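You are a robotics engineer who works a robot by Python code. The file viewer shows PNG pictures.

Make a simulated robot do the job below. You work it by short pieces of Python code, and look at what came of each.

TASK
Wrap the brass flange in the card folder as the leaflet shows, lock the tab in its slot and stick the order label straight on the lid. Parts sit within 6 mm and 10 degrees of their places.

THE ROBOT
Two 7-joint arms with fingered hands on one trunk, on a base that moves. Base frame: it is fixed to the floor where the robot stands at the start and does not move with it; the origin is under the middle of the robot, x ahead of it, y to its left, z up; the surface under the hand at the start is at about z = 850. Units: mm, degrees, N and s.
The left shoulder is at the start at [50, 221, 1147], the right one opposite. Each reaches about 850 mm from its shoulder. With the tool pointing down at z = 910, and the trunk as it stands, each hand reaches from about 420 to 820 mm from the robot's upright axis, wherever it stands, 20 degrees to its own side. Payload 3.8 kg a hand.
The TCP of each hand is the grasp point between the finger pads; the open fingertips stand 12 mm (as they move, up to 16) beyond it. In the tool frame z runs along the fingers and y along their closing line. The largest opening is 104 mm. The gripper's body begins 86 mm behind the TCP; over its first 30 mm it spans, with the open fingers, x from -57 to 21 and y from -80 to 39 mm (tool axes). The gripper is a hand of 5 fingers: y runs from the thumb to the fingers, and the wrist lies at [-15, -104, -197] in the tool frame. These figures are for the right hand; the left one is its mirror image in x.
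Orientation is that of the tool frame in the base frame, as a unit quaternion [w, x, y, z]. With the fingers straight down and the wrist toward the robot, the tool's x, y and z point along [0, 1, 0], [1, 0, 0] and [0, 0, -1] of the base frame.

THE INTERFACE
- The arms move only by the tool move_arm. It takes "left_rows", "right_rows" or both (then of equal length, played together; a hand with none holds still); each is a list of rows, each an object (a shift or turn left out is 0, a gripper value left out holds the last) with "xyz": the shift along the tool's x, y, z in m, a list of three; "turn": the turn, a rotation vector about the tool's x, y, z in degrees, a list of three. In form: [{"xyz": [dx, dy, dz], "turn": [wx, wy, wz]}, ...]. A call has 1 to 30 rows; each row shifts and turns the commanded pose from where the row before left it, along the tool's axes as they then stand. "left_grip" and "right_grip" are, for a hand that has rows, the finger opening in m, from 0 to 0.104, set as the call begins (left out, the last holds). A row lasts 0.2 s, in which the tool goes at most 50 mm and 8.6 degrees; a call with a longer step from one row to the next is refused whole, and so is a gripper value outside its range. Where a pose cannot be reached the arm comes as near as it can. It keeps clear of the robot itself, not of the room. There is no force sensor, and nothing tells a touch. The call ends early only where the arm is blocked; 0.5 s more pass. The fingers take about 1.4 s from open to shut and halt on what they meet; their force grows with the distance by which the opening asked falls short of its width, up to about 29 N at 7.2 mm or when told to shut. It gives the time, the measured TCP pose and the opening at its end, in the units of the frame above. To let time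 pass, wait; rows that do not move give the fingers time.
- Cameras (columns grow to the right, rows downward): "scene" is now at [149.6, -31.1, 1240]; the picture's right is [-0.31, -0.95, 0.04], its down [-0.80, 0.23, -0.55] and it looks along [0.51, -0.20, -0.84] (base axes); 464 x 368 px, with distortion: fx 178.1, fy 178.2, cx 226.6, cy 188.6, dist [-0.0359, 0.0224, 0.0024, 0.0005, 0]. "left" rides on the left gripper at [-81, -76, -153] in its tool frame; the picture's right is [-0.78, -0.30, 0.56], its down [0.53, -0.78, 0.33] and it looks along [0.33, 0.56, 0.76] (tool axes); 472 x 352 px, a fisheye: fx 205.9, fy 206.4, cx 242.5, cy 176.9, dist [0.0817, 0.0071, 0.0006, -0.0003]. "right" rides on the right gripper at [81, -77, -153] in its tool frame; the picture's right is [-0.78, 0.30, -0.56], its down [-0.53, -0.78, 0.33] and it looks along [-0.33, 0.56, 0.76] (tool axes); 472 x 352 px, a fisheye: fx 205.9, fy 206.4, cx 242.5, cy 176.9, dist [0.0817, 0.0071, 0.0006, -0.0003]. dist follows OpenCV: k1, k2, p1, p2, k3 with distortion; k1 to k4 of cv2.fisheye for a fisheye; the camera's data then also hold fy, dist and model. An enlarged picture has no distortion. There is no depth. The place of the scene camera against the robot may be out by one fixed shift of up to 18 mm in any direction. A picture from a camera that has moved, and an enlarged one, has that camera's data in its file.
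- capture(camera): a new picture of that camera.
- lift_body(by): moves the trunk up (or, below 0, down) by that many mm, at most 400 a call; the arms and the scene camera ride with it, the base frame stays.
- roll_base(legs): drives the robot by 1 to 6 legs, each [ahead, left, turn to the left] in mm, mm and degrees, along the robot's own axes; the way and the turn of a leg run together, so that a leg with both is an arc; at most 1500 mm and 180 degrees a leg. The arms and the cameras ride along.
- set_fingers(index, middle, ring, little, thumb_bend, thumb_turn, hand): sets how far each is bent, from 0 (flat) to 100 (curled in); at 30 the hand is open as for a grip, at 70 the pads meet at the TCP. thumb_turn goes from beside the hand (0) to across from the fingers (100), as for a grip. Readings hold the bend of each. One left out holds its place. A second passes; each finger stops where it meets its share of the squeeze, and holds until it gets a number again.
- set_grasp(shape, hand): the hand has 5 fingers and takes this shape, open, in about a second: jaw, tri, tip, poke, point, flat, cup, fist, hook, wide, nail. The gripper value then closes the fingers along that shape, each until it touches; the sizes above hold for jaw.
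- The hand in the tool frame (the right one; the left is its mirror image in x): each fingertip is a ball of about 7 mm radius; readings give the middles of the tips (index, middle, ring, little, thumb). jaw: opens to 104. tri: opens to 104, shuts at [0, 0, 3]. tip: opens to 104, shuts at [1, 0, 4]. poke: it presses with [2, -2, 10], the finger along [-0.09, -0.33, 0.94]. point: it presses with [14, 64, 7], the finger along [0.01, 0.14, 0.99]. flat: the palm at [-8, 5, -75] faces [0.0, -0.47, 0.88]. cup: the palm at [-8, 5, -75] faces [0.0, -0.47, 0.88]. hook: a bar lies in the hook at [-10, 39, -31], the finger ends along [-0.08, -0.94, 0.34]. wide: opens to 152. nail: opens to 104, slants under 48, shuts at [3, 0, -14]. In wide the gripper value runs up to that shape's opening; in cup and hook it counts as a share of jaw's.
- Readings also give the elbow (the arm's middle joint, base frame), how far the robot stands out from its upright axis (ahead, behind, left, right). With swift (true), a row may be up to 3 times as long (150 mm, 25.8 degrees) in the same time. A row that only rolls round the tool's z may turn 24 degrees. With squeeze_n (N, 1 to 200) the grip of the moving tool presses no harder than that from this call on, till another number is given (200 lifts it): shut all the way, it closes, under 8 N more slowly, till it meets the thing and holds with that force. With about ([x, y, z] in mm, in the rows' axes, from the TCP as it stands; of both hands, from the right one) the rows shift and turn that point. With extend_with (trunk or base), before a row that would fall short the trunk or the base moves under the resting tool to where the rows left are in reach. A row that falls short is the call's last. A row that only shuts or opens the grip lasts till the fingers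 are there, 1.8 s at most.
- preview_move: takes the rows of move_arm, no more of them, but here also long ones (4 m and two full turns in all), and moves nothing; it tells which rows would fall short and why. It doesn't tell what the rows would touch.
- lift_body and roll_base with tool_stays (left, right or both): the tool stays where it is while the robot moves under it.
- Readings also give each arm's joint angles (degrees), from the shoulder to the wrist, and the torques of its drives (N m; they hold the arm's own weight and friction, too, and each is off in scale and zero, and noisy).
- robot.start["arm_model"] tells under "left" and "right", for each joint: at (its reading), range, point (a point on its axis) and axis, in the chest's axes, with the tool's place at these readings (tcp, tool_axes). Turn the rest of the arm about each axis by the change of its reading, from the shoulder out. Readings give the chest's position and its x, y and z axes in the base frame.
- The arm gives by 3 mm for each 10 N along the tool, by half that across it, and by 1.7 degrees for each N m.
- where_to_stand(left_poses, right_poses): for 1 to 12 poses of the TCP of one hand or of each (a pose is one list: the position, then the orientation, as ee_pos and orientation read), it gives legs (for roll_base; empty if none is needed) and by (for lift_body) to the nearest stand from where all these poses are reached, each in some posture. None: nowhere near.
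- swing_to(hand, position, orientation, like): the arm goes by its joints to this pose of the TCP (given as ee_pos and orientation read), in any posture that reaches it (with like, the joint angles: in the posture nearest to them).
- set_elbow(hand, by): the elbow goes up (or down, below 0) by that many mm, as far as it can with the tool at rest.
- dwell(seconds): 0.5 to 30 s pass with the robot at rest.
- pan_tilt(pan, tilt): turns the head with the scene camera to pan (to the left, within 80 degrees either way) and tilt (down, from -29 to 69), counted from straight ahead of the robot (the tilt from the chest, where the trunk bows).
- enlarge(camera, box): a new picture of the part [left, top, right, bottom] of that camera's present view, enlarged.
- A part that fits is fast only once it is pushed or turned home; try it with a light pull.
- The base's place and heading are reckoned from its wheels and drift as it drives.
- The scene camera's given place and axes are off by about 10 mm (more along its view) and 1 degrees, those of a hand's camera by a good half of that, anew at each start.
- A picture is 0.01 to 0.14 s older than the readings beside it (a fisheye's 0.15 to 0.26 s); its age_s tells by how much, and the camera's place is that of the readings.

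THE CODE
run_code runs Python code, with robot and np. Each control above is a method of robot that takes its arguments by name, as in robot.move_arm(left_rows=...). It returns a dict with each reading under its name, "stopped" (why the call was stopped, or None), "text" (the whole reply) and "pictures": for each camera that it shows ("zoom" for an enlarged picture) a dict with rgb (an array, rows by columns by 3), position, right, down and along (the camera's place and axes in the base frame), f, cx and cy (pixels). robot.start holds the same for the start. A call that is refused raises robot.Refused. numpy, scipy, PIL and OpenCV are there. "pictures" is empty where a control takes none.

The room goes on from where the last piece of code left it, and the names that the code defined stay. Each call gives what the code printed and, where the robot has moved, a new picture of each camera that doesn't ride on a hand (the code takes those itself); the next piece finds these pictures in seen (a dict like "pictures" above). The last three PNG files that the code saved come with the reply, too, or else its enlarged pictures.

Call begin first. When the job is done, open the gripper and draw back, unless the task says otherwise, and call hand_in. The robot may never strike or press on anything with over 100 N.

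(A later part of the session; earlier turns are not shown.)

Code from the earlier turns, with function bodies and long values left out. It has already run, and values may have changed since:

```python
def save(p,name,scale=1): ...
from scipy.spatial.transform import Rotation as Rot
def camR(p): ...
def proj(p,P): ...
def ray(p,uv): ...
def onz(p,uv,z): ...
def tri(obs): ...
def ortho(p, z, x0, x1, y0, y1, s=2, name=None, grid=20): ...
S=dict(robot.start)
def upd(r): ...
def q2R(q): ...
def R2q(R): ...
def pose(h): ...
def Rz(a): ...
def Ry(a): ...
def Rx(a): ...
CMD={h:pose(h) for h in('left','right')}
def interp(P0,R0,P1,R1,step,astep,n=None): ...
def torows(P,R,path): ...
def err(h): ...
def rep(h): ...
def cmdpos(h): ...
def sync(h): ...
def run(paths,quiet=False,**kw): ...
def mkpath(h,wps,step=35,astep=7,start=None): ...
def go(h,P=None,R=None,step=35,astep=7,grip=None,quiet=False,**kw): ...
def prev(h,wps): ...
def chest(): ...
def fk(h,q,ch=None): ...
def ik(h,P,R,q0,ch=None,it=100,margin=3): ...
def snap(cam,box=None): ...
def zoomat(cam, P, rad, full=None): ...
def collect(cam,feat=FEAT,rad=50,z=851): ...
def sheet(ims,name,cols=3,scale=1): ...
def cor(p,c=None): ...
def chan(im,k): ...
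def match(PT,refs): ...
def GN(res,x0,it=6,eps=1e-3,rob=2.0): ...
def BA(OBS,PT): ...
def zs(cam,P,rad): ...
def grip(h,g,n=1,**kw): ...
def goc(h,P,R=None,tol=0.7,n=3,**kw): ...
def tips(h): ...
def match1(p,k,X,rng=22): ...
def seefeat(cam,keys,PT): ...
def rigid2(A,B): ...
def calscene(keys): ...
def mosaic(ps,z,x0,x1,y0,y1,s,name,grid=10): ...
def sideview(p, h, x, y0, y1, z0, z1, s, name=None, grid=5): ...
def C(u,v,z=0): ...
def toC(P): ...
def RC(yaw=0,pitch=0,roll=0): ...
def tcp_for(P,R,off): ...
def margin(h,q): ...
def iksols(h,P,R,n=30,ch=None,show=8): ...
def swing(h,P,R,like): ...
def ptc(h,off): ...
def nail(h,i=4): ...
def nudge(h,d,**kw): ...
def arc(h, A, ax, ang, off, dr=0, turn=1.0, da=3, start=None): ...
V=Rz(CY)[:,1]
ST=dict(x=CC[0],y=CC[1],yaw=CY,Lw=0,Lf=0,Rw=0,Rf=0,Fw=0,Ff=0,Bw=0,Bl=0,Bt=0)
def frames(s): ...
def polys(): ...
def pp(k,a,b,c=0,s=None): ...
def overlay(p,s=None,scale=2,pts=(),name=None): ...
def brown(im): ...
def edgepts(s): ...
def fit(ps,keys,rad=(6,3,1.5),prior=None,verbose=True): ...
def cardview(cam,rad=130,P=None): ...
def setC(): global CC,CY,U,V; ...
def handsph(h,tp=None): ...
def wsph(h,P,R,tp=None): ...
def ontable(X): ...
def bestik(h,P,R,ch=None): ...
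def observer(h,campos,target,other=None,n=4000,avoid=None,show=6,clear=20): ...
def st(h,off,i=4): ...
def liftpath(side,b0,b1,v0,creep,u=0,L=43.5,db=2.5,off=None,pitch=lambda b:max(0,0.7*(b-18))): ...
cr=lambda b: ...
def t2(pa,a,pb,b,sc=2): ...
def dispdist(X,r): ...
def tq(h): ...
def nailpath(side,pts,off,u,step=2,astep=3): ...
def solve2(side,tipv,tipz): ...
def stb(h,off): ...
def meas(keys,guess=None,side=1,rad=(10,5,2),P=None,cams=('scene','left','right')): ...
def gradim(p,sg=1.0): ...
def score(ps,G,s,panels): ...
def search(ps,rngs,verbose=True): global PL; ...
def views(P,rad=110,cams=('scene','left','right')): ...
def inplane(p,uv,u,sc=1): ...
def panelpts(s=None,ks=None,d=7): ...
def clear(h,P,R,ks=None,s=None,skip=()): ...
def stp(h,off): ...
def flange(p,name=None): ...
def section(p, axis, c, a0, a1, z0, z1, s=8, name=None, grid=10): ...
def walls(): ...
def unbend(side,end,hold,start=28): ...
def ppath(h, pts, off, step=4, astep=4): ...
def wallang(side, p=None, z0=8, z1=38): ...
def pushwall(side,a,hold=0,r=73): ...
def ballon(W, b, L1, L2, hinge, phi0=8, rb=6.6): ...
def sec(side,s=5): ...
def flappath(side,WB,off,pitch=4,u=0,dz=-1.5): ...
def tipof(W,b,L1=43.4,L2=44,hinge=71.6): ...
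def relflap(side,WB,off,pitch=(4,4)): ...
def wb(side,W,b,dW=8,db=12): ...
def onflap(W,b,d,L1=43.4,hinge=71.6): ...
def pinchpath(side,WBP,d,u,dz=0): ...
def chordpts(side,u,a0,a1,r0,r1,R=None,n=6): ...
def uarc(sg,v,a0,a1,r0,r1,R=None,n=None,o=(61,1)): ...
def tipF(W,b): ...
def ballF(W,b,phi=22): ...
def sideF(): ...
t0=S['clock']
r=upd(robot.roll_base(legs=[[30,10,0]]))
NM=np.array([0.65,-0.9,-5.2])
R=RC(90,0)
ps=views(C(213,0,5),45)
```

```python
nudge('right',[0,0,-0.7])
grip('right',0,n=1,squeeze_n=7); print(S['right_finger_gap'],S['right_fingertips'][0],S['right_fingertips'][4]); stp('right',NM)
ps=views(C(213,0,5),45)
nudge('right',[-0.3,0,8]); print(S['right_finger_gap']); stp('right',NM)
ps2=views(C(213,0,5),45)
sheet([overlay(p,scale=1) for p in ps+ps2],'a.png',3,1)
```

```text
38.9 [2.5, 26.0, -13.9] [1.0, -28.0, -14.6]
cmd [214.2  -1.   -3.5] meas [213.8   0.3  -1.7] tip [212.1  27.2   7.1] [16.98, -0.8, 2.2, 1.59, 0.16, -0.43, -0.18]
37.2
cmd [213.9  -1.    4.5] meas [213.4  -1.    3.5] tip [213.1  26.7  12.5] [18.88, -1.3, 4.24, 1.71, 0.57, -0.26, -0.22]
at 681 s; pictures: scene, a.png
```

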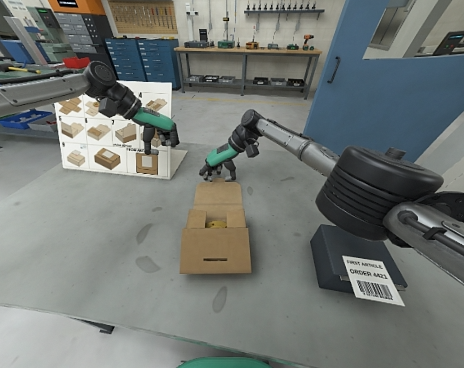

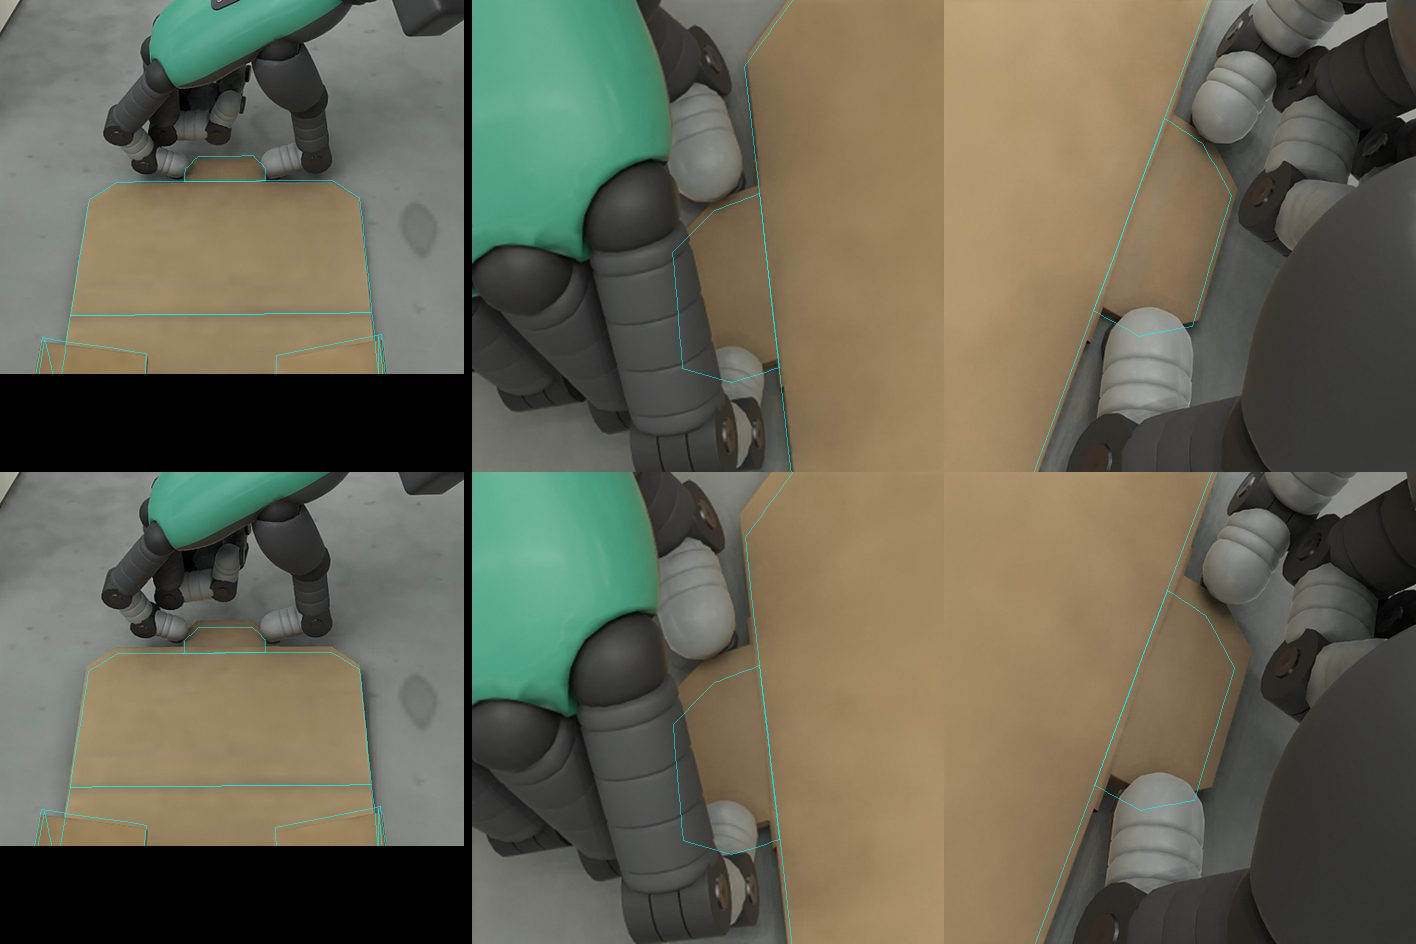

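```python
grip('right',0,n=1,squeeze_n=10)
path=arc('right',C(61,0,1),-V,17,NM,dr=-0.3,turn=1.0,da=1.5)
print(toC(path[-1][0]+path[-1][1]@NM))
run({'right':path}); stp('right',NM); print(S['right_finger_gap'])
ps=views(C(150,0,25),120); search(ps,dict(Bw=(5,25),Bl=(0,15)))
sheet([overlay(p,scale=1) for p in ps],'a.png',3,1)
```

```text
[205.9  -1.   49. ]
right pos [ 597.6 -267.8  895.7] err [-0.1  0.4  1. ] [0.1 0.1 0.1] gap 36.7 q [ 86.3  19.9 -81.1  65.1  98.1 -54.  -59. ] t 684.9
cmd [205.9  -1.   49. ] meas [205.8  -0.7  50. ] tip [202.8  24.6  58.6] [19.56, -0.32, 9.14, 0.47, 0.21, 0.73, -0.24]
36.7
{'Bw': 18.0, 'Bl': 2.0} score 0.6
at 685 s; pictures: scene, a.png
```

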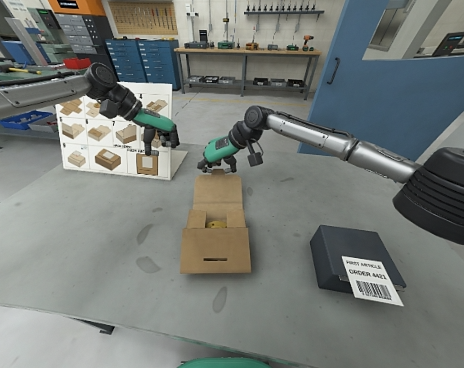

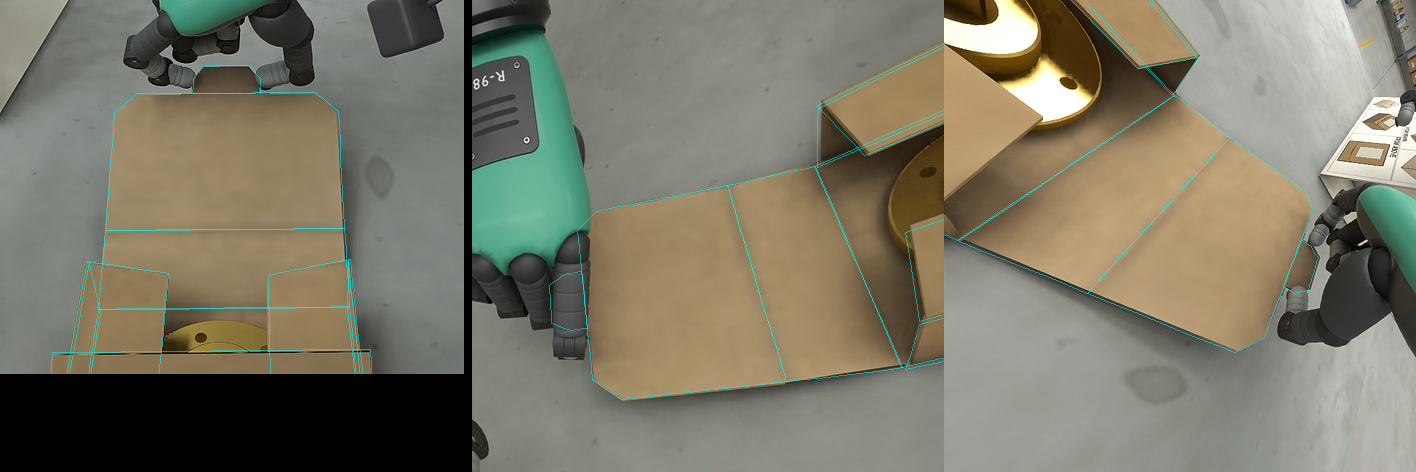

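```python
path=arc('right',C(61,0,1),-V,27,NM,dr=-0.5,turn=0.8,da=2)
print(toC(path[-1][0]+path[-1][1]@NM), clear('right',*path[-1],ks=['Ff','Fw','Lf','Rf']))
print(prev('right',path[3::3]).split('\n')[0])
run({'right':path}); stp('right',NM); print(S['right_finger_gap'])
ps=views(C(130,0,60),120); search(ps,dict(Bw=(30,55),Bl=(0,15)))
sheet([overlay(p,scale=1) for p in ps],'a.png',3,1)
```

```text
[168.   -1.  109.2] {'card': 69, 'i': 25, 'table': 106, 'disp': 156, 'other': 75}
every row is in reach
right pos [ 560.5 -269.1  955.9] err [-0.9 -0.2 -0.1] [-0.2 -0.1  0.1] gap 36.5 q [ 91.6  35.4 -86.4  98.5  70.8 -40.7 -35.1] t 688.1
cmd [168.   -1.  109.2] meas [167.1  -1.3 109.1] tip [161.3  25.3 115.6] [17.12, -0.12, 10.32, 0.75, -0.26, 0.89, -0.13]
36.5
{'Bw': 40.0, 'Bl': 7.0} score 0.63
at 688 s; pictures: scene, a.png
```

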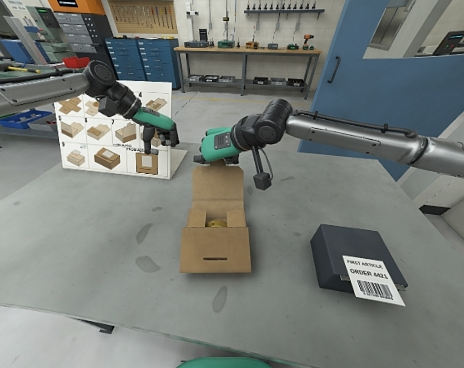

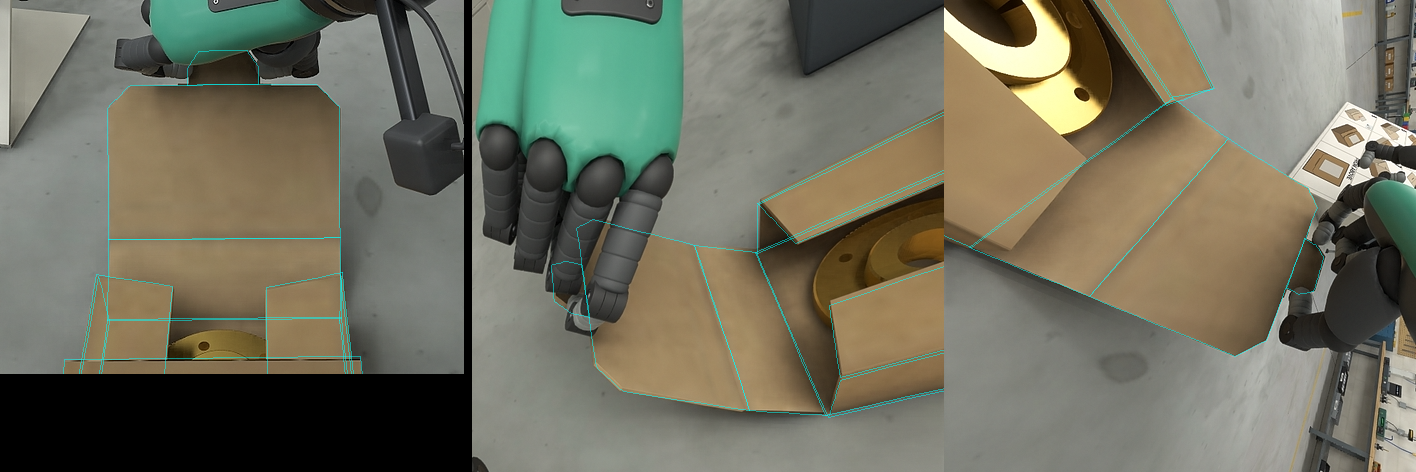

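```python
path=arc('right',C(61,0,1),-V,25,NM,dr=-0.7,turn=0.3,da=2)
print(toC(path[-1][0]+path[-1][1]@NM), clear('right',*path[-1],ks=['Ff','Fw','Lf','Rf']))
print(prev('right',path[3::3]).split('\n')[0])
run({'right':path}); stp('right',NM); print(S['right_finger_gap'])
ps=views(C(100,0,80),120); search(ps,dict(Bw=(45,75),Bl=(0,25)))
sheet([overlay(p,scale=1) for p in ps],'a.png',3,1)
```

```text
[112.   -1.  143.6] {'card': 76, 'i': 25, 'table': 140, 'disp': 155, 'other': 109}
every row is in reach
right pos [ 505.9 -270.7  992.8] err [ 0.  -0.8  1.8] [ 0.2 -0.1 -0.1] gap 36.5 q [ 91.3  42.2 -84.2 116.7  53.4 -44.9 -19.5] t 691.1
cmd [112.   -1.  143.6] meas [112.   -1.8 145.4] tip [105.9  25.5 150.7] [13.38, -0.75, 8.56, 0.35, -0.14, 0.52, -0.18]
36.5
{'Bw': 65.0, 'Bl': 4.5} score 0.57
at 691 s; pictures: scene, a.png
```

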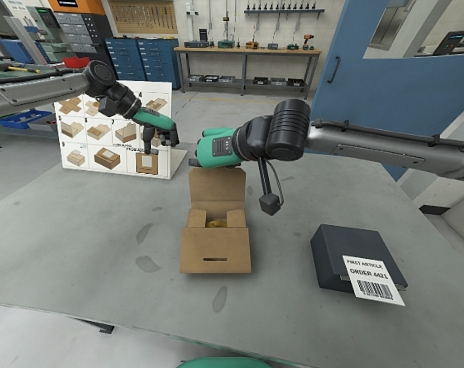

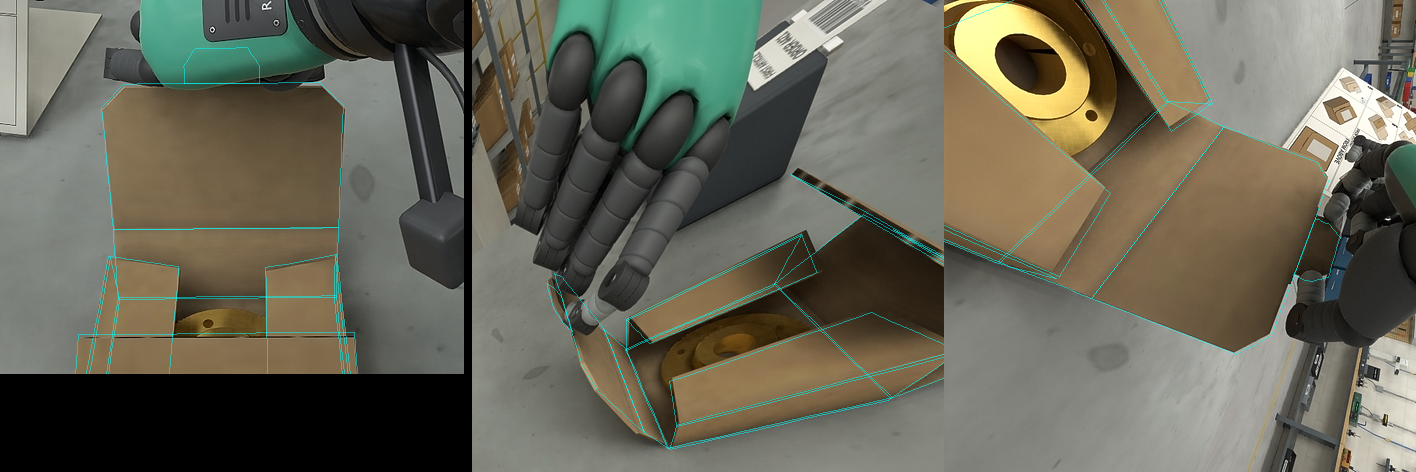

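```python
fit(ps,['x','y','yaw','Bw','Bl','Fw','Ff']); setC(); stp('right',NM)
path=arc('right',C(61,0,1),-V,29,NM,dr=-1.5,turn=0.1,da=2)
print(toC(path[-1][0]+path[-1][1]@NM), clear('right',*path[-1],ks=['Ff','Fw','Lf','Rf']))
print(prev('right',path[3::3]).split('\n')[0])
run({'right':path}); stp('right',NM); print(S['right_finger_gap'])
ps=views(C(50,0,80),120); search(ps,dict(Bw=(75,92),Bl=(0,25)))
sheet([overlay(p,scale=1) for p in ps],'a.png',3,1)
```

```text
{'x': (386.3, 0.1), 'y': (-272.7, 0.1), 'yaw': (1.3, 0.0), 'Bw': (60.0, 0.2), 'Bl': (10.5, 0.3), 'Fw': (41.7, 0.5), 'Ff': (91.6, 0.5)} n 259 med 0.46
cmd [115.4  -0.9 143.6] meas [115.4  -1.7 145.4] tip [109.4  25.6 150.7] [13.38, -0.75, 8.56, 0.35, -0.14, 0.52, -0.18]
[ 39.7  -0.9 150.6] {'card': 73, 'i': 4, 'table': 147, 'disp': 148, 'other': 161}
every row is in reach
right pos [ 430.5 -271.4  999.3] err [0.2 0.3 1.1] [-0.1 -0.2  0. ] gap 36.5 q [ 89.9  46.6 -83.5 133.5  41.9 -52.7  -7.8] t 694.5
cmd [ 39.7  -0.9 150.6] meas [ 39.9  -0.6 151.7] tip [ 33.  26. 156.] [11.26, 0.51, 7.26, 0.76, -0.49, 0.36, -0.25]
36.5
{'Bw': 85.0, 'Bl': 17.5} score 0.58
at 694 s; pictures: scene, a.png
```

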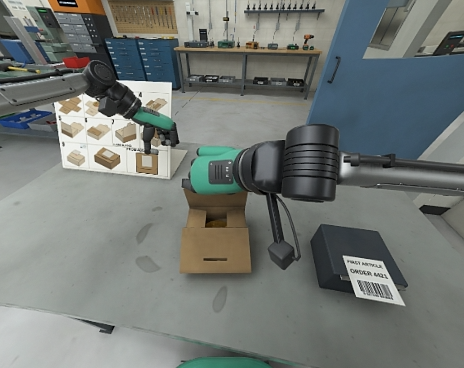

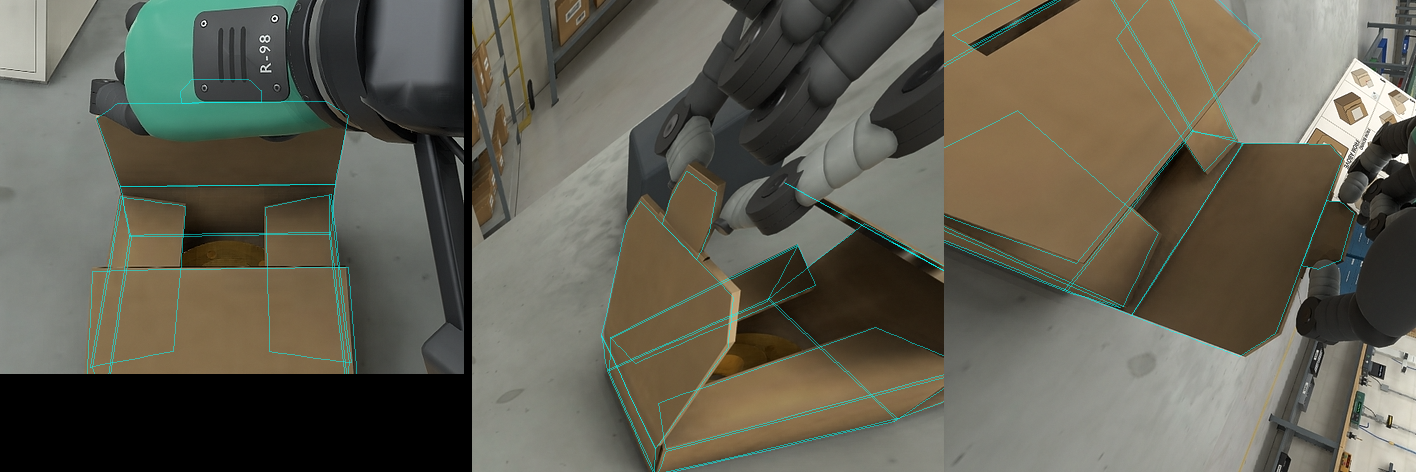

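```python
fit(ps,['x','y','yaw','Bw','Bl']); setC(); stp('right',NM)
def pinB(W,b,L=103.5): return tipof(W,b,49.5,L,61)
def RT(t): return Rot.from_rotvec(-V*t,degrees=True).as_matrix()@RC(90,0)
print(np.degrees(np.arccos(-CMD['right'][1][2,2])))
grip('right',0,n=1,squeeze_n=14); print(S['right_finger_gap'])
pts=[]
for W,b,t in [(90,20,46),(90,30,43),(90,40,39),(88,52,35)]:
    x=pinB(W,b); pts.append((x[0],-0.9,x[1]-0.8,RT(t)))
path=ppath('right',pts,NM,step=4,astep=3)
print([clear('right',*p,ks=['Ff','Fw','Lf','Rf']) for p in path[-1:]]); print(prev('right',path[3::3]).split('\n')[0])
run({'right':path}); stp('right',NM); print(S['right_finger_gap'])
ps=views(C(30,0,80),120); search(ps,dict(Bw=(75,92),Bl=(30,65)))
sheet([overlay(p,scale=1) for p in ps],'a.png',3,1)
```

```text
{'x': (387.4, 0.1), 'y': (-272.0, 0.1), 'yaw': (1.1, 0.0), 'Bw': (88.0, 0.2), 'Bl': (13.1, 0.3)} n 246 med 0.42
cmd [ 38.6  -1.4 150.6] meas [ 38.8  -1.1 151.7] tip [ 31.8  25.5 156. ] [11.26, 0.51, 7.26, 0.76, -0.49, 0.36, -0.25]
48.99996939852412
36.5
[{'card': 18, 'i': 27, 'table': 113, 'disp': 161, 'other': 192}]
every row is in reach
right pos [ 374.1 -271.6  962.9] err [-0.2  0.7  0.1] [ 0.1 -0.3 -0.1] gap 0.4 q [ 88.   47.2 -84.4 136.8  51.3 -55.   -4.2] t 699.2
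cmd [-16.6  -0.9 116.2] meas [-16.8  -0.2 116.3] tip [-24.7   4.2 121.1] [11.0, -0.12, 7.79, 0.58, -0.69, 0.54, -0.17]
0.4
{'Bw': 92.5, 'Bl': 62.0} score 0.31
at 699 s; pictures: scene, a.png
```

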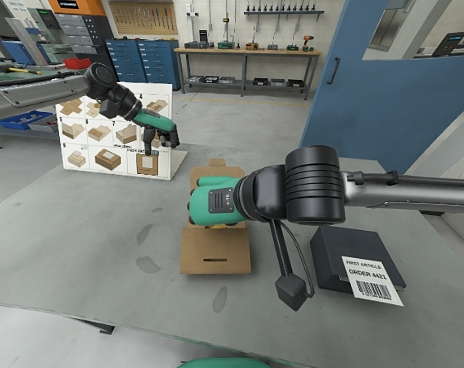

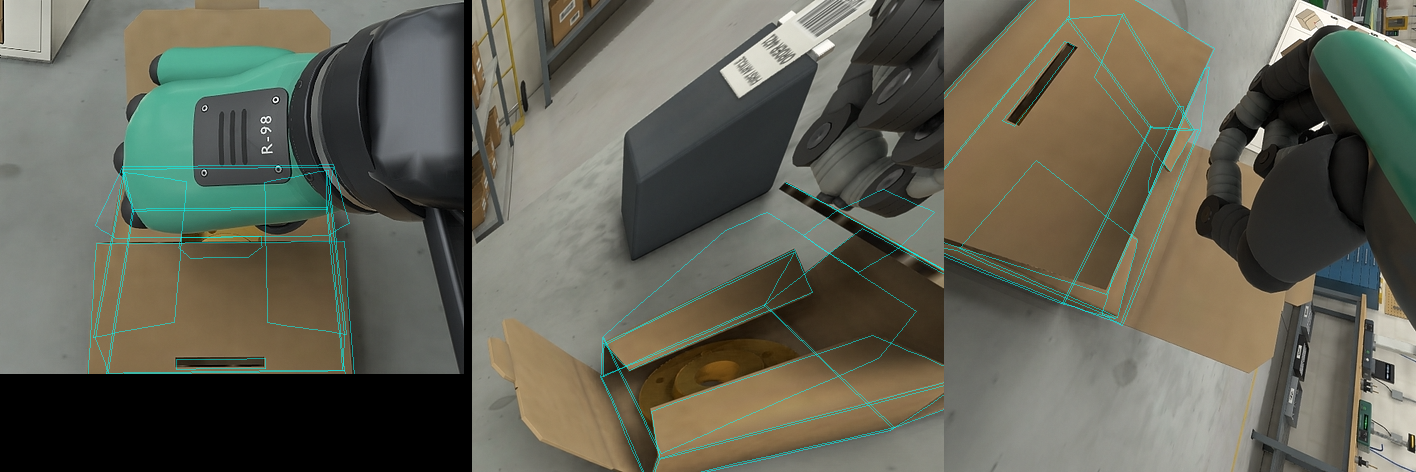

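```python
go('right',C(10,-10,210),RC(50,0))
upd(robot.set_grasp(shape='poke',hand='right')); grip('right',0,n=2,squeeze_n=200)
go('left',C(90,200,140),RC(-70,0))
ps=views(C(80,0,70),130); search(ps,dict(Bw=(35,75),Bl=(0,35))); fit(ps,['x','y','yaw','Bw','Bl']); setC()
sheet([overlay(p,scale=1) for p in ps],'a.png',3,1); print(S['right_fingertips'])
```

```text
right pos [ 396.5 -280.1 1061.1] err [-1.1  1.7  0.6] [-0.1  0.   0.1] gap 0.4 q [ 98.2  39.6 -70.3 119.   81.8 -74.9  29.6] t 701.6
left pos [472.9 -69.1 987.9] err [-0.6  1.2 -2.6] [-0.2 -0.3  0.1] gap 35.9 q [105.1  67.4 -93.1 100.8 116.5 -63.2 -40.5] t 705.2
{'Bw': 59.0, 'Bl': -0.5} score 0.51
{'x': (387.5, 0.1), 'y': (-272.3, 0.1), 'yaw': (0.8, 0.0), 'Bw': (59.2, 0.2), 'Bl': (-0.7, 0.3)} n 296 med 0.5
[[3.6, 0.3, 2.5], [-8.9, -3.9, -46.9], [-25.0, -7.0, -56.0], [-37.7, -9.4, -61.3], [6.7, -3.4, -40.8]]
at 705 s; pictures: scene, a.png
```

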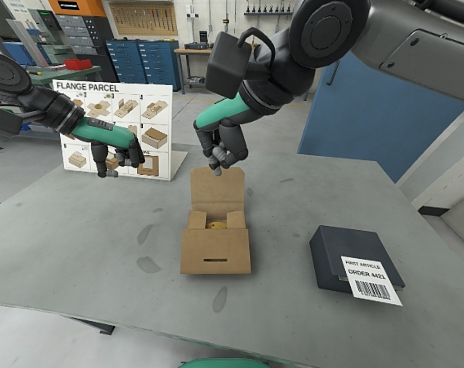

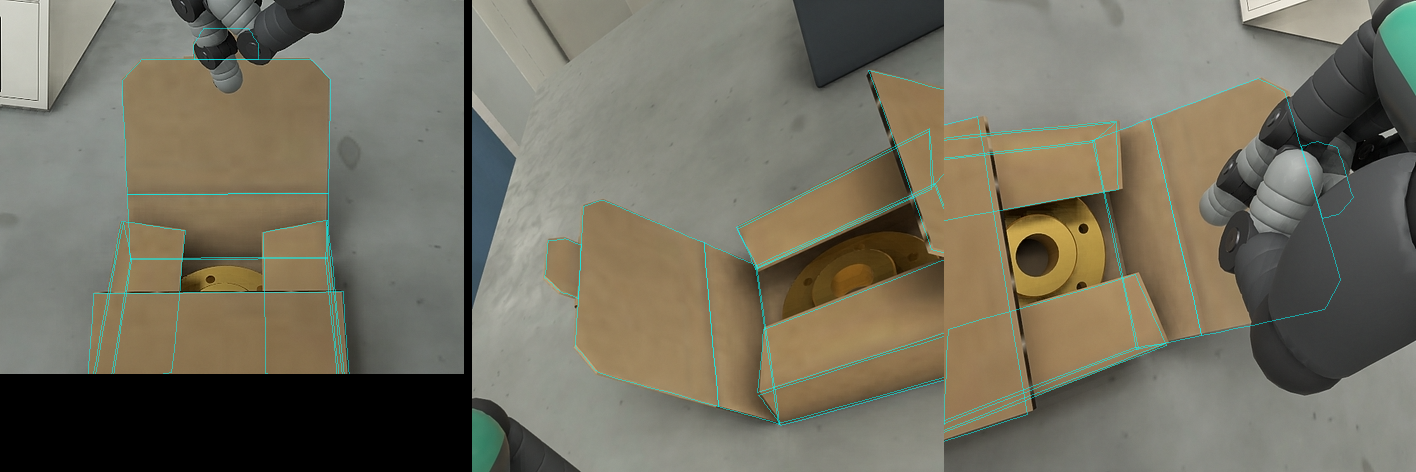

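```python
PKR=np.array([3.0,0.3,3.0])
def dvec(a): return np.array([np.cos(np.radians(a)),np.sin(np.radians(a))])
def ptB(W,b,t,s,o=8): return tipof(W,b,49.5,95.5,61)+s*dvec(W+b+t)+o*dvec(W+b+t-90)
x=ptB(59,0,0,14,20); print(x)
go('right',tcp_for(C(x[0]+3,0,200),RT(-12),PKR),RT(-12))
go('right',tcp_for(C(x[0],0,x[1]),RT(-12),PKR),RT(-12),step=15)
pts=[]
for W,b,t,tl in [(59,0,0,-12),(65,5,3,-10),(72,8,5,-6),(80,12,6,-3),(88,16,7,0),(90,24,8,0),(90,33,8,0)]:
    x=ptB(W,b,t,13); pts.append((x[0],0,x[1],RT(tl)))
print(np.round([p[:3] for p in pts],1))
run({'right':ppath('right',pts,PKR,step=4,astep=3)}); stp('right',PKR)
ps=views(C(20,0,110),90); search(ps,dict(Bw=(80,92),Bl=(10,45))); search(ps,dict(Bt=(-5,50)))
sheet([overlay(p,scale=1) for p in ps],'a.png',3,1)
```

```text
[160. 127.]
right pos [ 554.5 -268.6 1050.8] err [ 0.4  1.6 -2. ] [-0.1 -0.1  0. ] gap 0.4 q [ 99.1   2.7 -64.7  32.7 106.5 -94.2 -52.7] t 707.2
right pos [ 551.9 -270.2  979.9] err [0.8 0.1 0.1] [-0.3  0.1  0. ] gap 0.4 q [ 90.7   6.  -64.9  39.9 103.6 -88.8 -53.4] t 708.5
[[149.2   0.  132.3]
 [126.    0.  145.7]
 [102.    0.  154.4]
 [ 72.4   0.  159.2]
 [ 42.4   0.  158.1]
 [ 22.1   0.  153. ]
 [  6.5   0.  145.7]]
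right pos [ 395.9 -271.3  999.6] err [-1.1  1.2  0.4] [ 0.2  0.1 -0.2] gap 0.4 q [ 85.7  35.8 -67.9 107.6  98.  -72.4 -21.5] t 718.3
cmd [  6.5  -0.  145.7] meas [  5.4   1.2 146.1] tip [  5.9  -0.1 146.5] [14.21, 0.42, 8.49, 0.8, 0.36, 0.45, -0.22]
{'Bw': 88.5, 'Bl': 35.0} score 0.48
{'Bt': -1.0} score 0.56
at 718 s; pictures: scene, a.png
```

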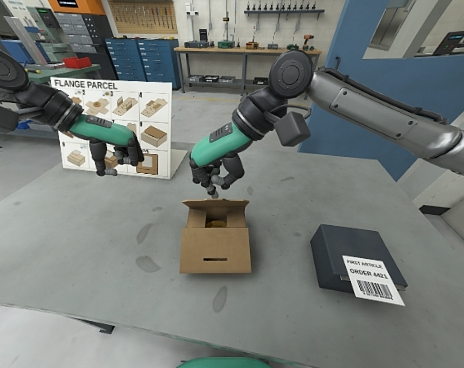

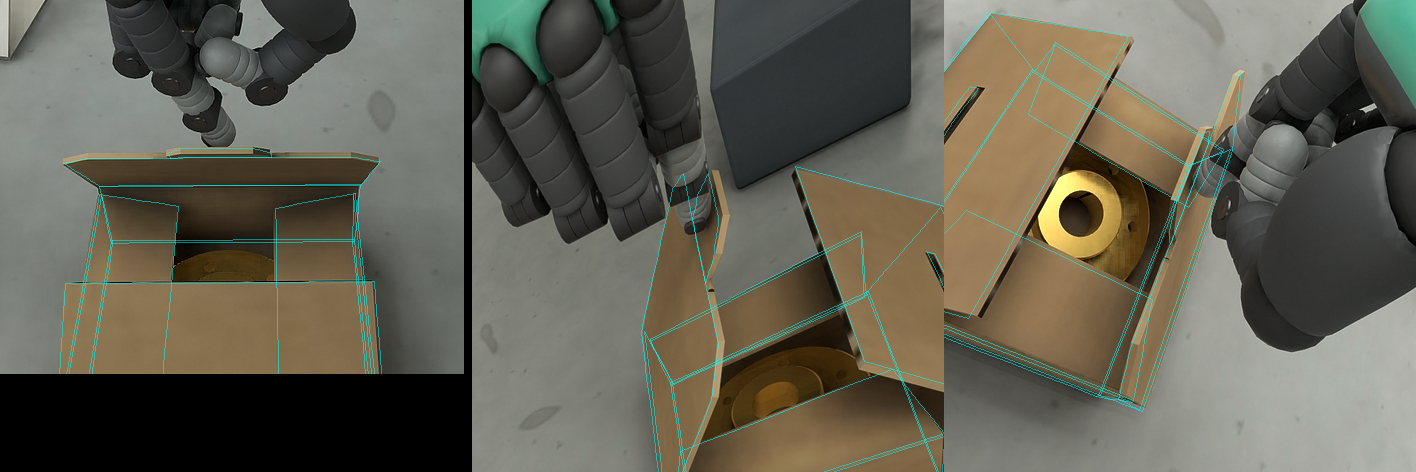

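```python
def cornB(W,b,t=0,nrm=90,r=6.7): return ptB(W,b,t,21,1)+r*dvec(nrm)
pts=[]
for W,b,t,s,tl in [(90,42,1,14,-2),(90,50,1,16,-5),(90,56,1,19,-8)]:
    x=ptB(W,b,t,s); pts.append((x[0],0,x[1],RT(tl)))
x=cornB(90,56,1,75); pts.append((x[0],0,x[1],RT(-8)))
print(np.round([p[:3] for p in pts],1))
run({'right':ppath('right',pts,PKR,step=3,astep=3)},quiet=True); stp('right',PKR)
go('left',C(30,200,130),RC(-70,0),quiet=True)
ps=views(C(0,0,90),100); search(ps,dict(Bw=(80,92),Bl=(40,65))); fit(ps,['x','y','yaw','Bw','Bl']); setC(); search(ps,dict(Bt=(-5,50))); stp('right',PKR); print(ptB(ST['Bw'],ST['Bl'],ST['Bt'],21,1))
sheet([overlay(p,scale=1) for p in ps],'a.png',3,1); section(ps[1],'v',10,-70,30,80,150,8,'b.png')
```

```text
[[ -6.6   0.  137.2]
 [-19.6   0.  128.2]
 [-29.8   0.  121. ]
 [-33.5   0.  122.7]]
cmd [-33.5  -0.  122.7] meas [-33.3   1.  122.7] tip [-32.2   5.8 121.4] [13.73, -0.1, 8.09, 0.95, 0.34, 0.47, -0.25]
{'Bw': 92.5, 'Bl': 52.0} score 0.34
{'x': (389.5, 0.1), 'y': (-270.7, 0.1), 'yaw': (1.2, 0.1), 'Bw': (96.3, 0.1), 'Bl': (46.3, 0.2)} n 178 med 0.49
{'Bt': 16.5} score 0.53
cmd [-35.5  -1.3 122.7] meas [-35.8   0.1 123. ] tip [-34.4   0.1 122.4] [14.09, 0.13, 7.97, 0.82, -0.11, 0.28, -0.28]
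[-39.6 116.6]
at 724 s; pictures: scene, a.png, b.png
```

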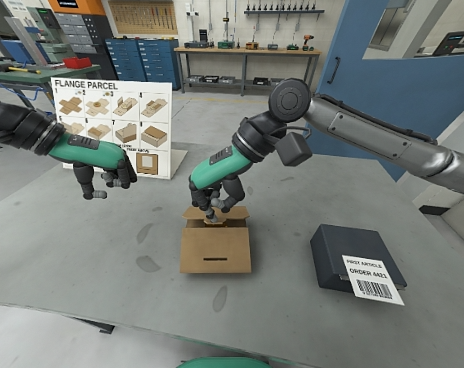

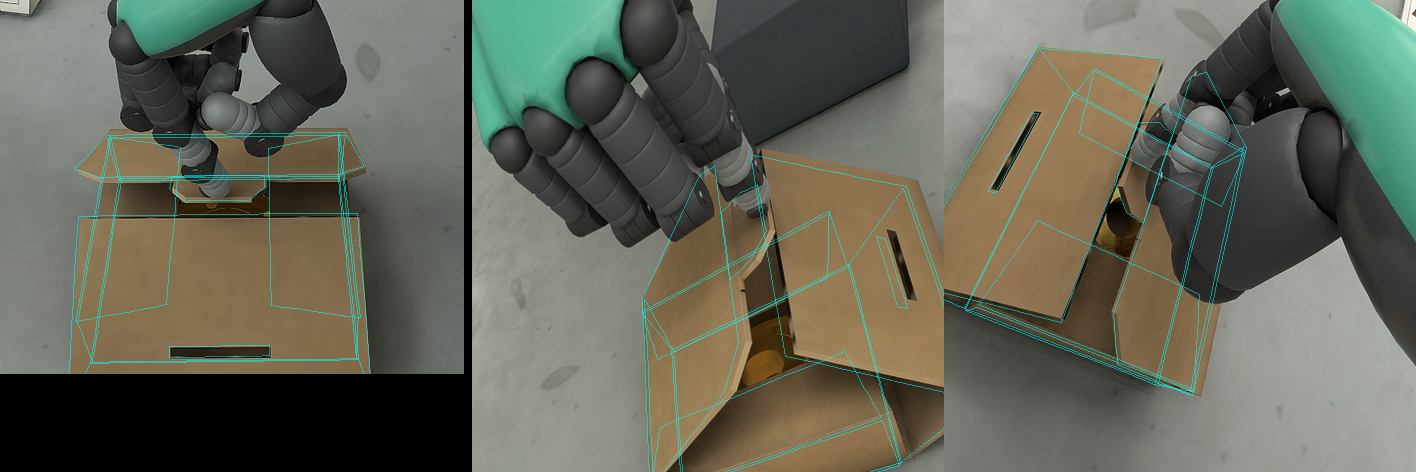

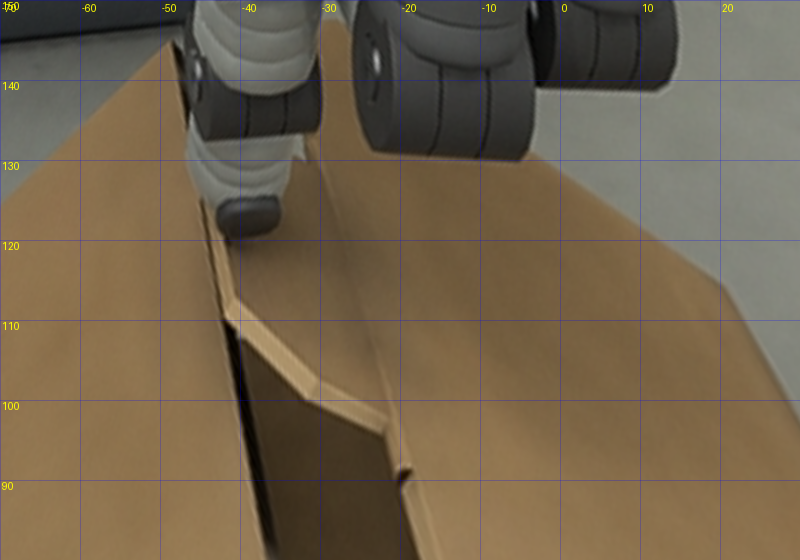

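```python
ST.update(Bw=90,Bl=55,Bt=16,x=386,y=-272)
fit(ps,['x','y','yaw','Bl','Fw','Ff']); search(ps,dict(Bt=(-5,50))); setC()
stp('right',PKR); print(ptB(ST['Bw'],ST['Bl'],ST['Bt'],21,1))
sheet([overlay(p,scale=1.3) for p in ps],'a.png',3,1)
```

```text
{'x': (384.2, 0.1), 'y': (-271.7, 0.1), 'yaw': (1.9, 0.1), 'Bl': (52.8, 0.1), 'Fw': (50.9, 0.2), 'Ff': (82.6, 0.2)} n 192 med 0.59
{'Bt': 16.5} score 0.52
cmd [-30.2  -0.  122.7] meas [-30.5   1.4 123. ] tip [-29.1   1.4 122.4] [14.09, 0.13, 7.97, 0.82, -0.11, 0.28, -0.28]
[-34.3 116.6]
at 724 s; pictures: a.png
```

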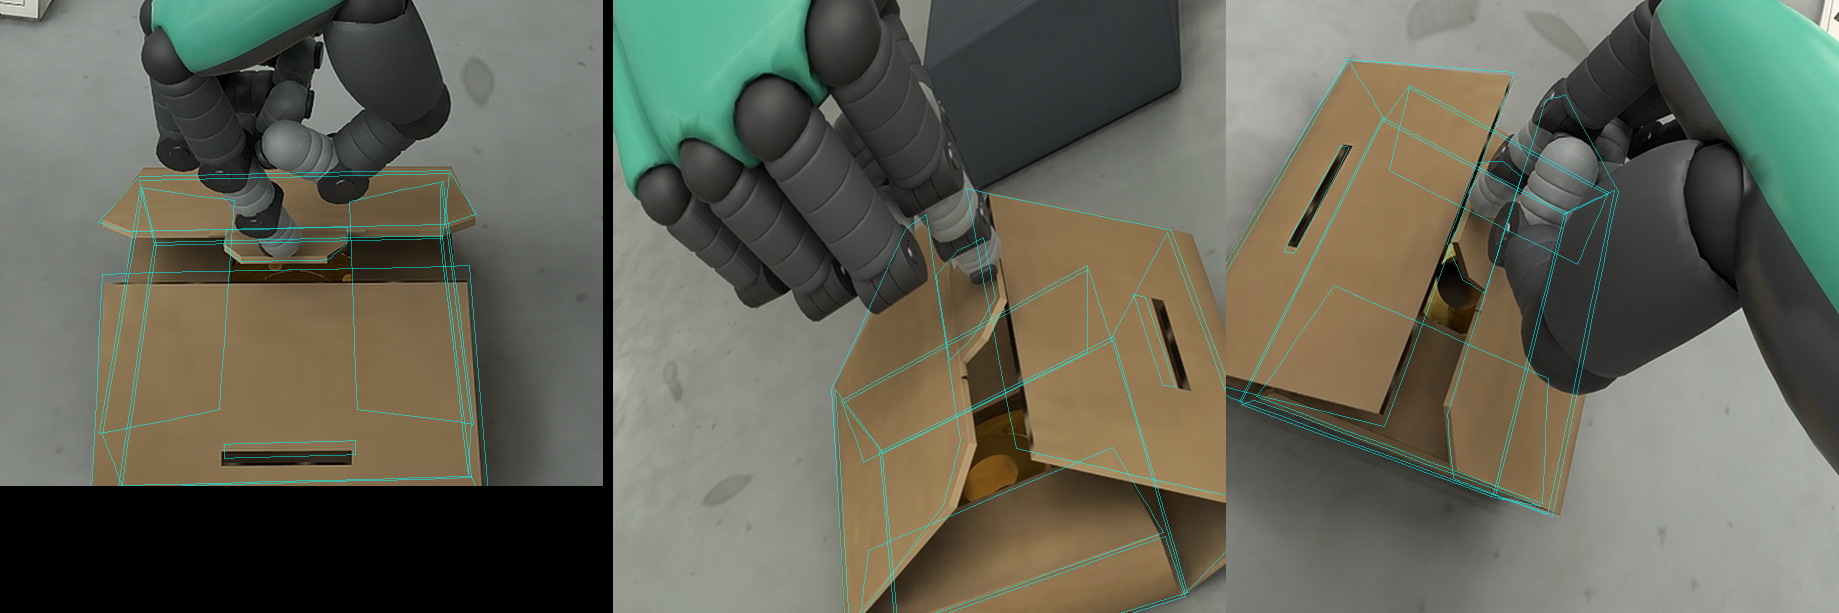

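```python
ST.update(x=387,y=-272.2,yaw=1.0,Fw=41.5,Ff=92.5); setC(); stp('right',PKR)
run({'right':ppath('right',[(-22,0,123.5,RT(0)),(-12,0,123.5,RT(12)),(-4,0,122,RT(20))],PKR,step=2,astep=2)},quiet=True); stp('right',PKR)
def meas(P=None,rad=100,w=(55,92),l=(40,85),t=(0,130),full=True):
    global ps
    ps=views(C(0,0,90) if P is None else P,rad); search(ps,dict(Bw=w,Bl=l),verbose=False)
    if full: fit(ps,['x','y','yaw','Bw','Bl'],verbose=True); setC()
    search(ps,dict(Bt=t),verbose=False)
    b=toC(tips('right')[0])[[0,2]]; d=b-tipof(ST['Bw'],ST['Bl'],49.5,95.5,61); a=ST['Bw']+ST['Bl']+ST['Bt']
    print({k:round(ST[k],1) for k in('Bw','Bl','Bt')},'ball',b,'s',round(d@dvec(a),1),'o',round(d@dvec(a-90),1))
    sheet([overlay(p,scale=1.2) for p in ps],'a.png',3,1)
meas()
```

```text
cmd [-33.   -0.  122.7] meas [-33.3   1.4 123. ] tip [-32.    1.4 122.4] [14.09, 0.13, 7.97, 0.82, -0.11, 0.28, -0.28]
cmd [ -4.  -0. 122.] meas [ -5.2   1.2 121.3] tip [ -7.7  -7.3 124.7] [11.74, 0.93, 7.89, 0.24, -0.24, 0.65, -0.27]
{'x': (388.3, 0.1), 'y': (-271.6, 0.0), 'yaw': (0.7, 0.0), 'Bw': (88.2, 0.1), 'Bl': (49.0, 0.1)} n 302 med 0.31
{'Bw': 88.2, 'Bl': 49.0, 'Bt': 2.5} ball [ -9.  124.7] s 7.1 o 6.2
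at 728 s; pictures: scene, a.png
```

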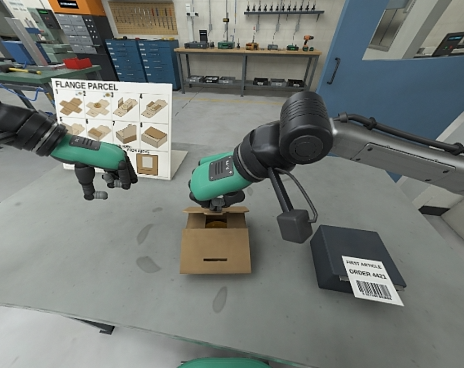

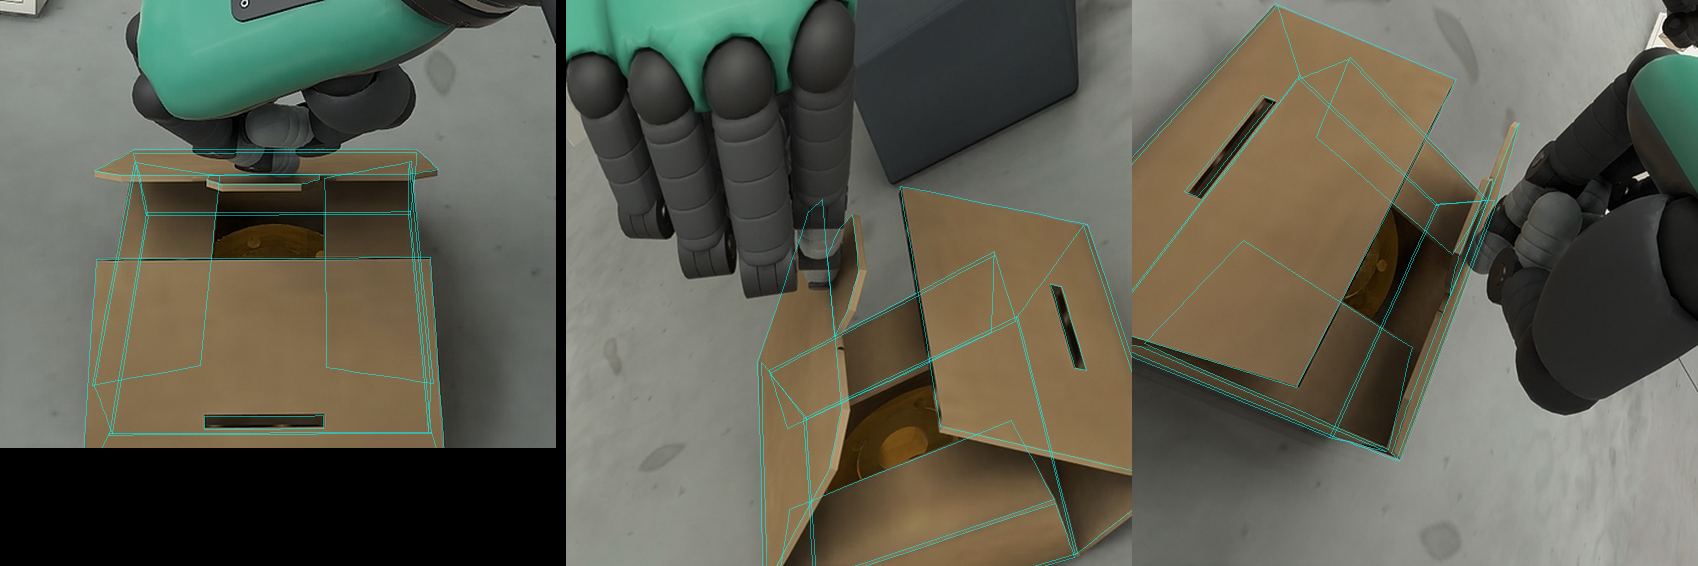

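```python
print(S['right_bend'],S['right_fingertips'],S['right_finger_gap'],S['right_shape'])
run({'right':ppath('right',[(15,0,140,RT(10)),(45,0,160,RT(0)),(75,0,175,RT(0)),(90,0,200,RT(0))],PKR,step=4,astep=3)},quiet=True)
print(S['right_bend'],S['right_fingertips'],S['right_finger_gap'])
upd(robot.set_grasp(shape='poke',hand='right')); print(S['right_bend'],S['right_fingertips'],S['right_finger_gap'])
meas(C(40,0,90),120,w=(55,80),l=(10,50),t=(-5,20))
```

```text
[74.0, 93.0, 95.0, 96.0, 100.0, 100.0] [[4.2, -8.2, -1.1], [-8.9, -3.9, -46.9], [-25.0, -7.0, -56.0], [-37.7, -9.4, -61.3], [6.7, -3.4, -40.8]] 0.4 poke
[71.0, 93.0, 95.0, 96.0, 100.0, 100.0] [[3.2, 1.1, 2.1], [-8.9, -3.9, -46.9], [-25.0, -7.0, -56.0], [-37.7, -9.4, -61.3], [6.7, -3.4, -40.8]] 0.4
[71.0, 93.0, 95.0, 96.0, 100.0, 100.0] [[3.2, 1.1, 2.1], [-8.9, -3.9, -46.9], [-25.0, -7.0, -56.0], [-37.7, -9.4, -61.3], [6.7, -3.4, -40.8]] 0.4
{'x': (387.4, 0.1), 'y': (-271.6, 0.0), 'yaw': (0.8, 0.0), 'Bw': (68.6, 0.1), 'Bl': (34.8, 0.1)} n 395 med 0.33
{'Bw': 68.6, 'Bl': 34.8, 'Bt': 4.0} ball [ 89.4 199.8] s 47.4 o 48.8
at 736 s; pictures: scene, a.png
```

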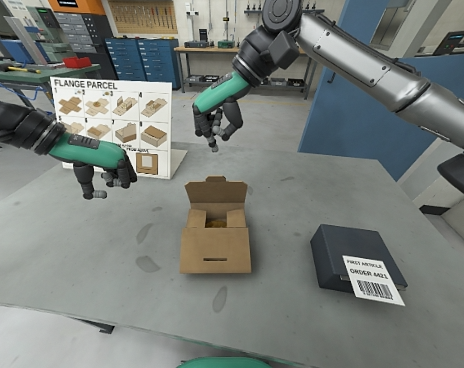

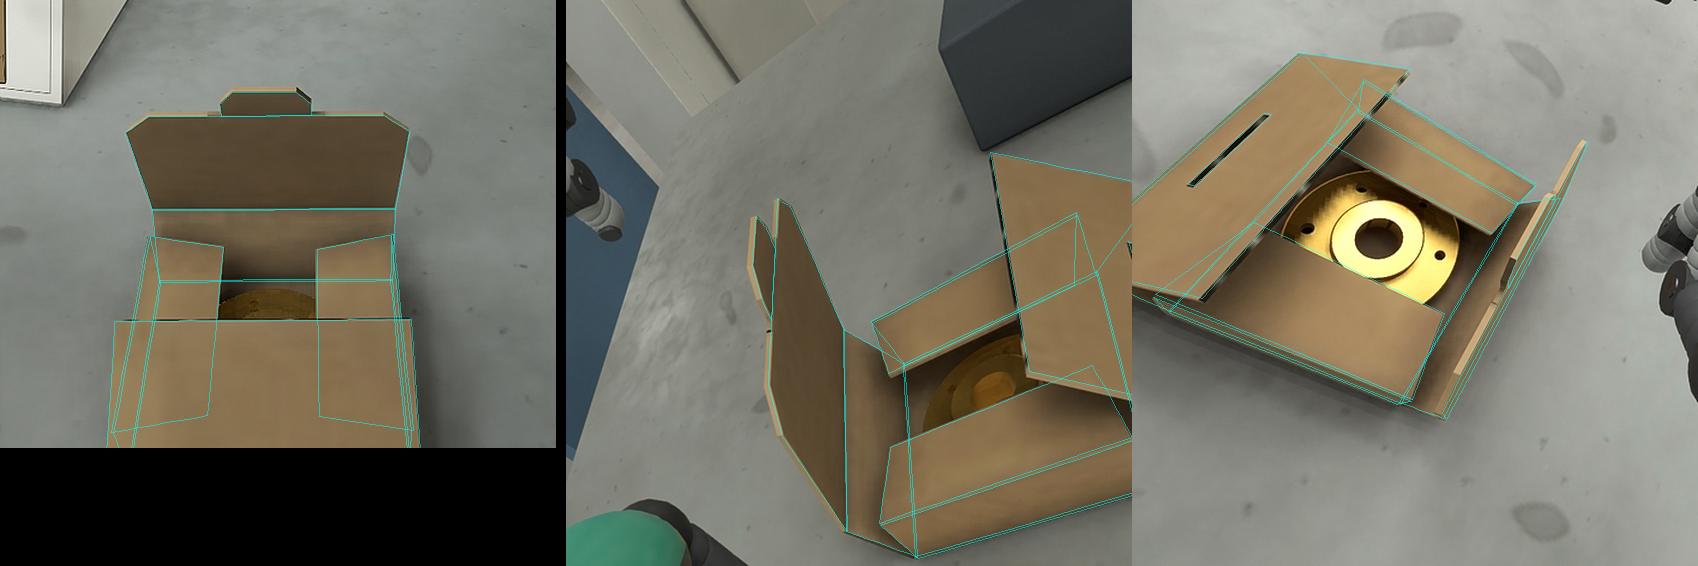

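```python
go('right',C(110,-60,200),RC(90,-15),quiet=True)
upd(robot.set_grasp(shape='tip',hand='left')); grip('left',28,n=6); print(S['left_fingertips'],S['left_finger_gap'])
OL=np.array([-0.5,0,3.5])
a=ST['Bw']+ST['Bl']; RLp=RC(0,-(a-90))@Ry(-25)
x=tipof(ST['Bw'],ST['Bl'],49.5,83,61); print(x)
Pl=tcp_for(C(x[0],46,x[1]),RLp,OL); Pl0=Pl-RLp[:,2]*45
q,e=ik('left',Pl,RLp,S['left_joint angles']); print(np.round(q),e,margin('left',q).min())
print(clear('left',Pl0,RLp),clear('left',Pl,RLp))
print(prev('left',[(C(40,130,200),RC(-30,-5)),(Pl0,RLp),(Pl,RLp)]).split('\n')[0])
go('left',C(40,130,200),RC(-30,-5),quiet=True); goc('left',Pl0,RLp)
ps=views(C(57,20,140),70); sheet([overlay(p,scale=1,pts=[C(x[0],46,x[1])]) for p in ps],'a.png',3,1)
```

```text
[[0.2, 21.1, 3.7], [8.6, -3.7, -46.9], [24.8, -7.1, -54.4], [37.5, -7.9, -62.0], [0.2, -22.8, 3.2]] 28.1
[ 59.9 127.8]
[ 93.  62. -89. 136.  36. -57.  95.] 0.041860425228697914 8.280760798828624
{'card': 27, 'i': 27, 'table': 153, 'disp': 300, 'other': 102} {'card': 12, 'i': 27, 'table': 114, 'disp': 275, 'other': 98}
every row is in reach
left at [ 436.4 -203.5 1020.2] off [ 0.2  0.4 -0.7] cmd [ 437.5 -205.1 1020.1] rot [ 0.1  0.2 -0.1]
at 745 s; pictures: scene, a.png
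```

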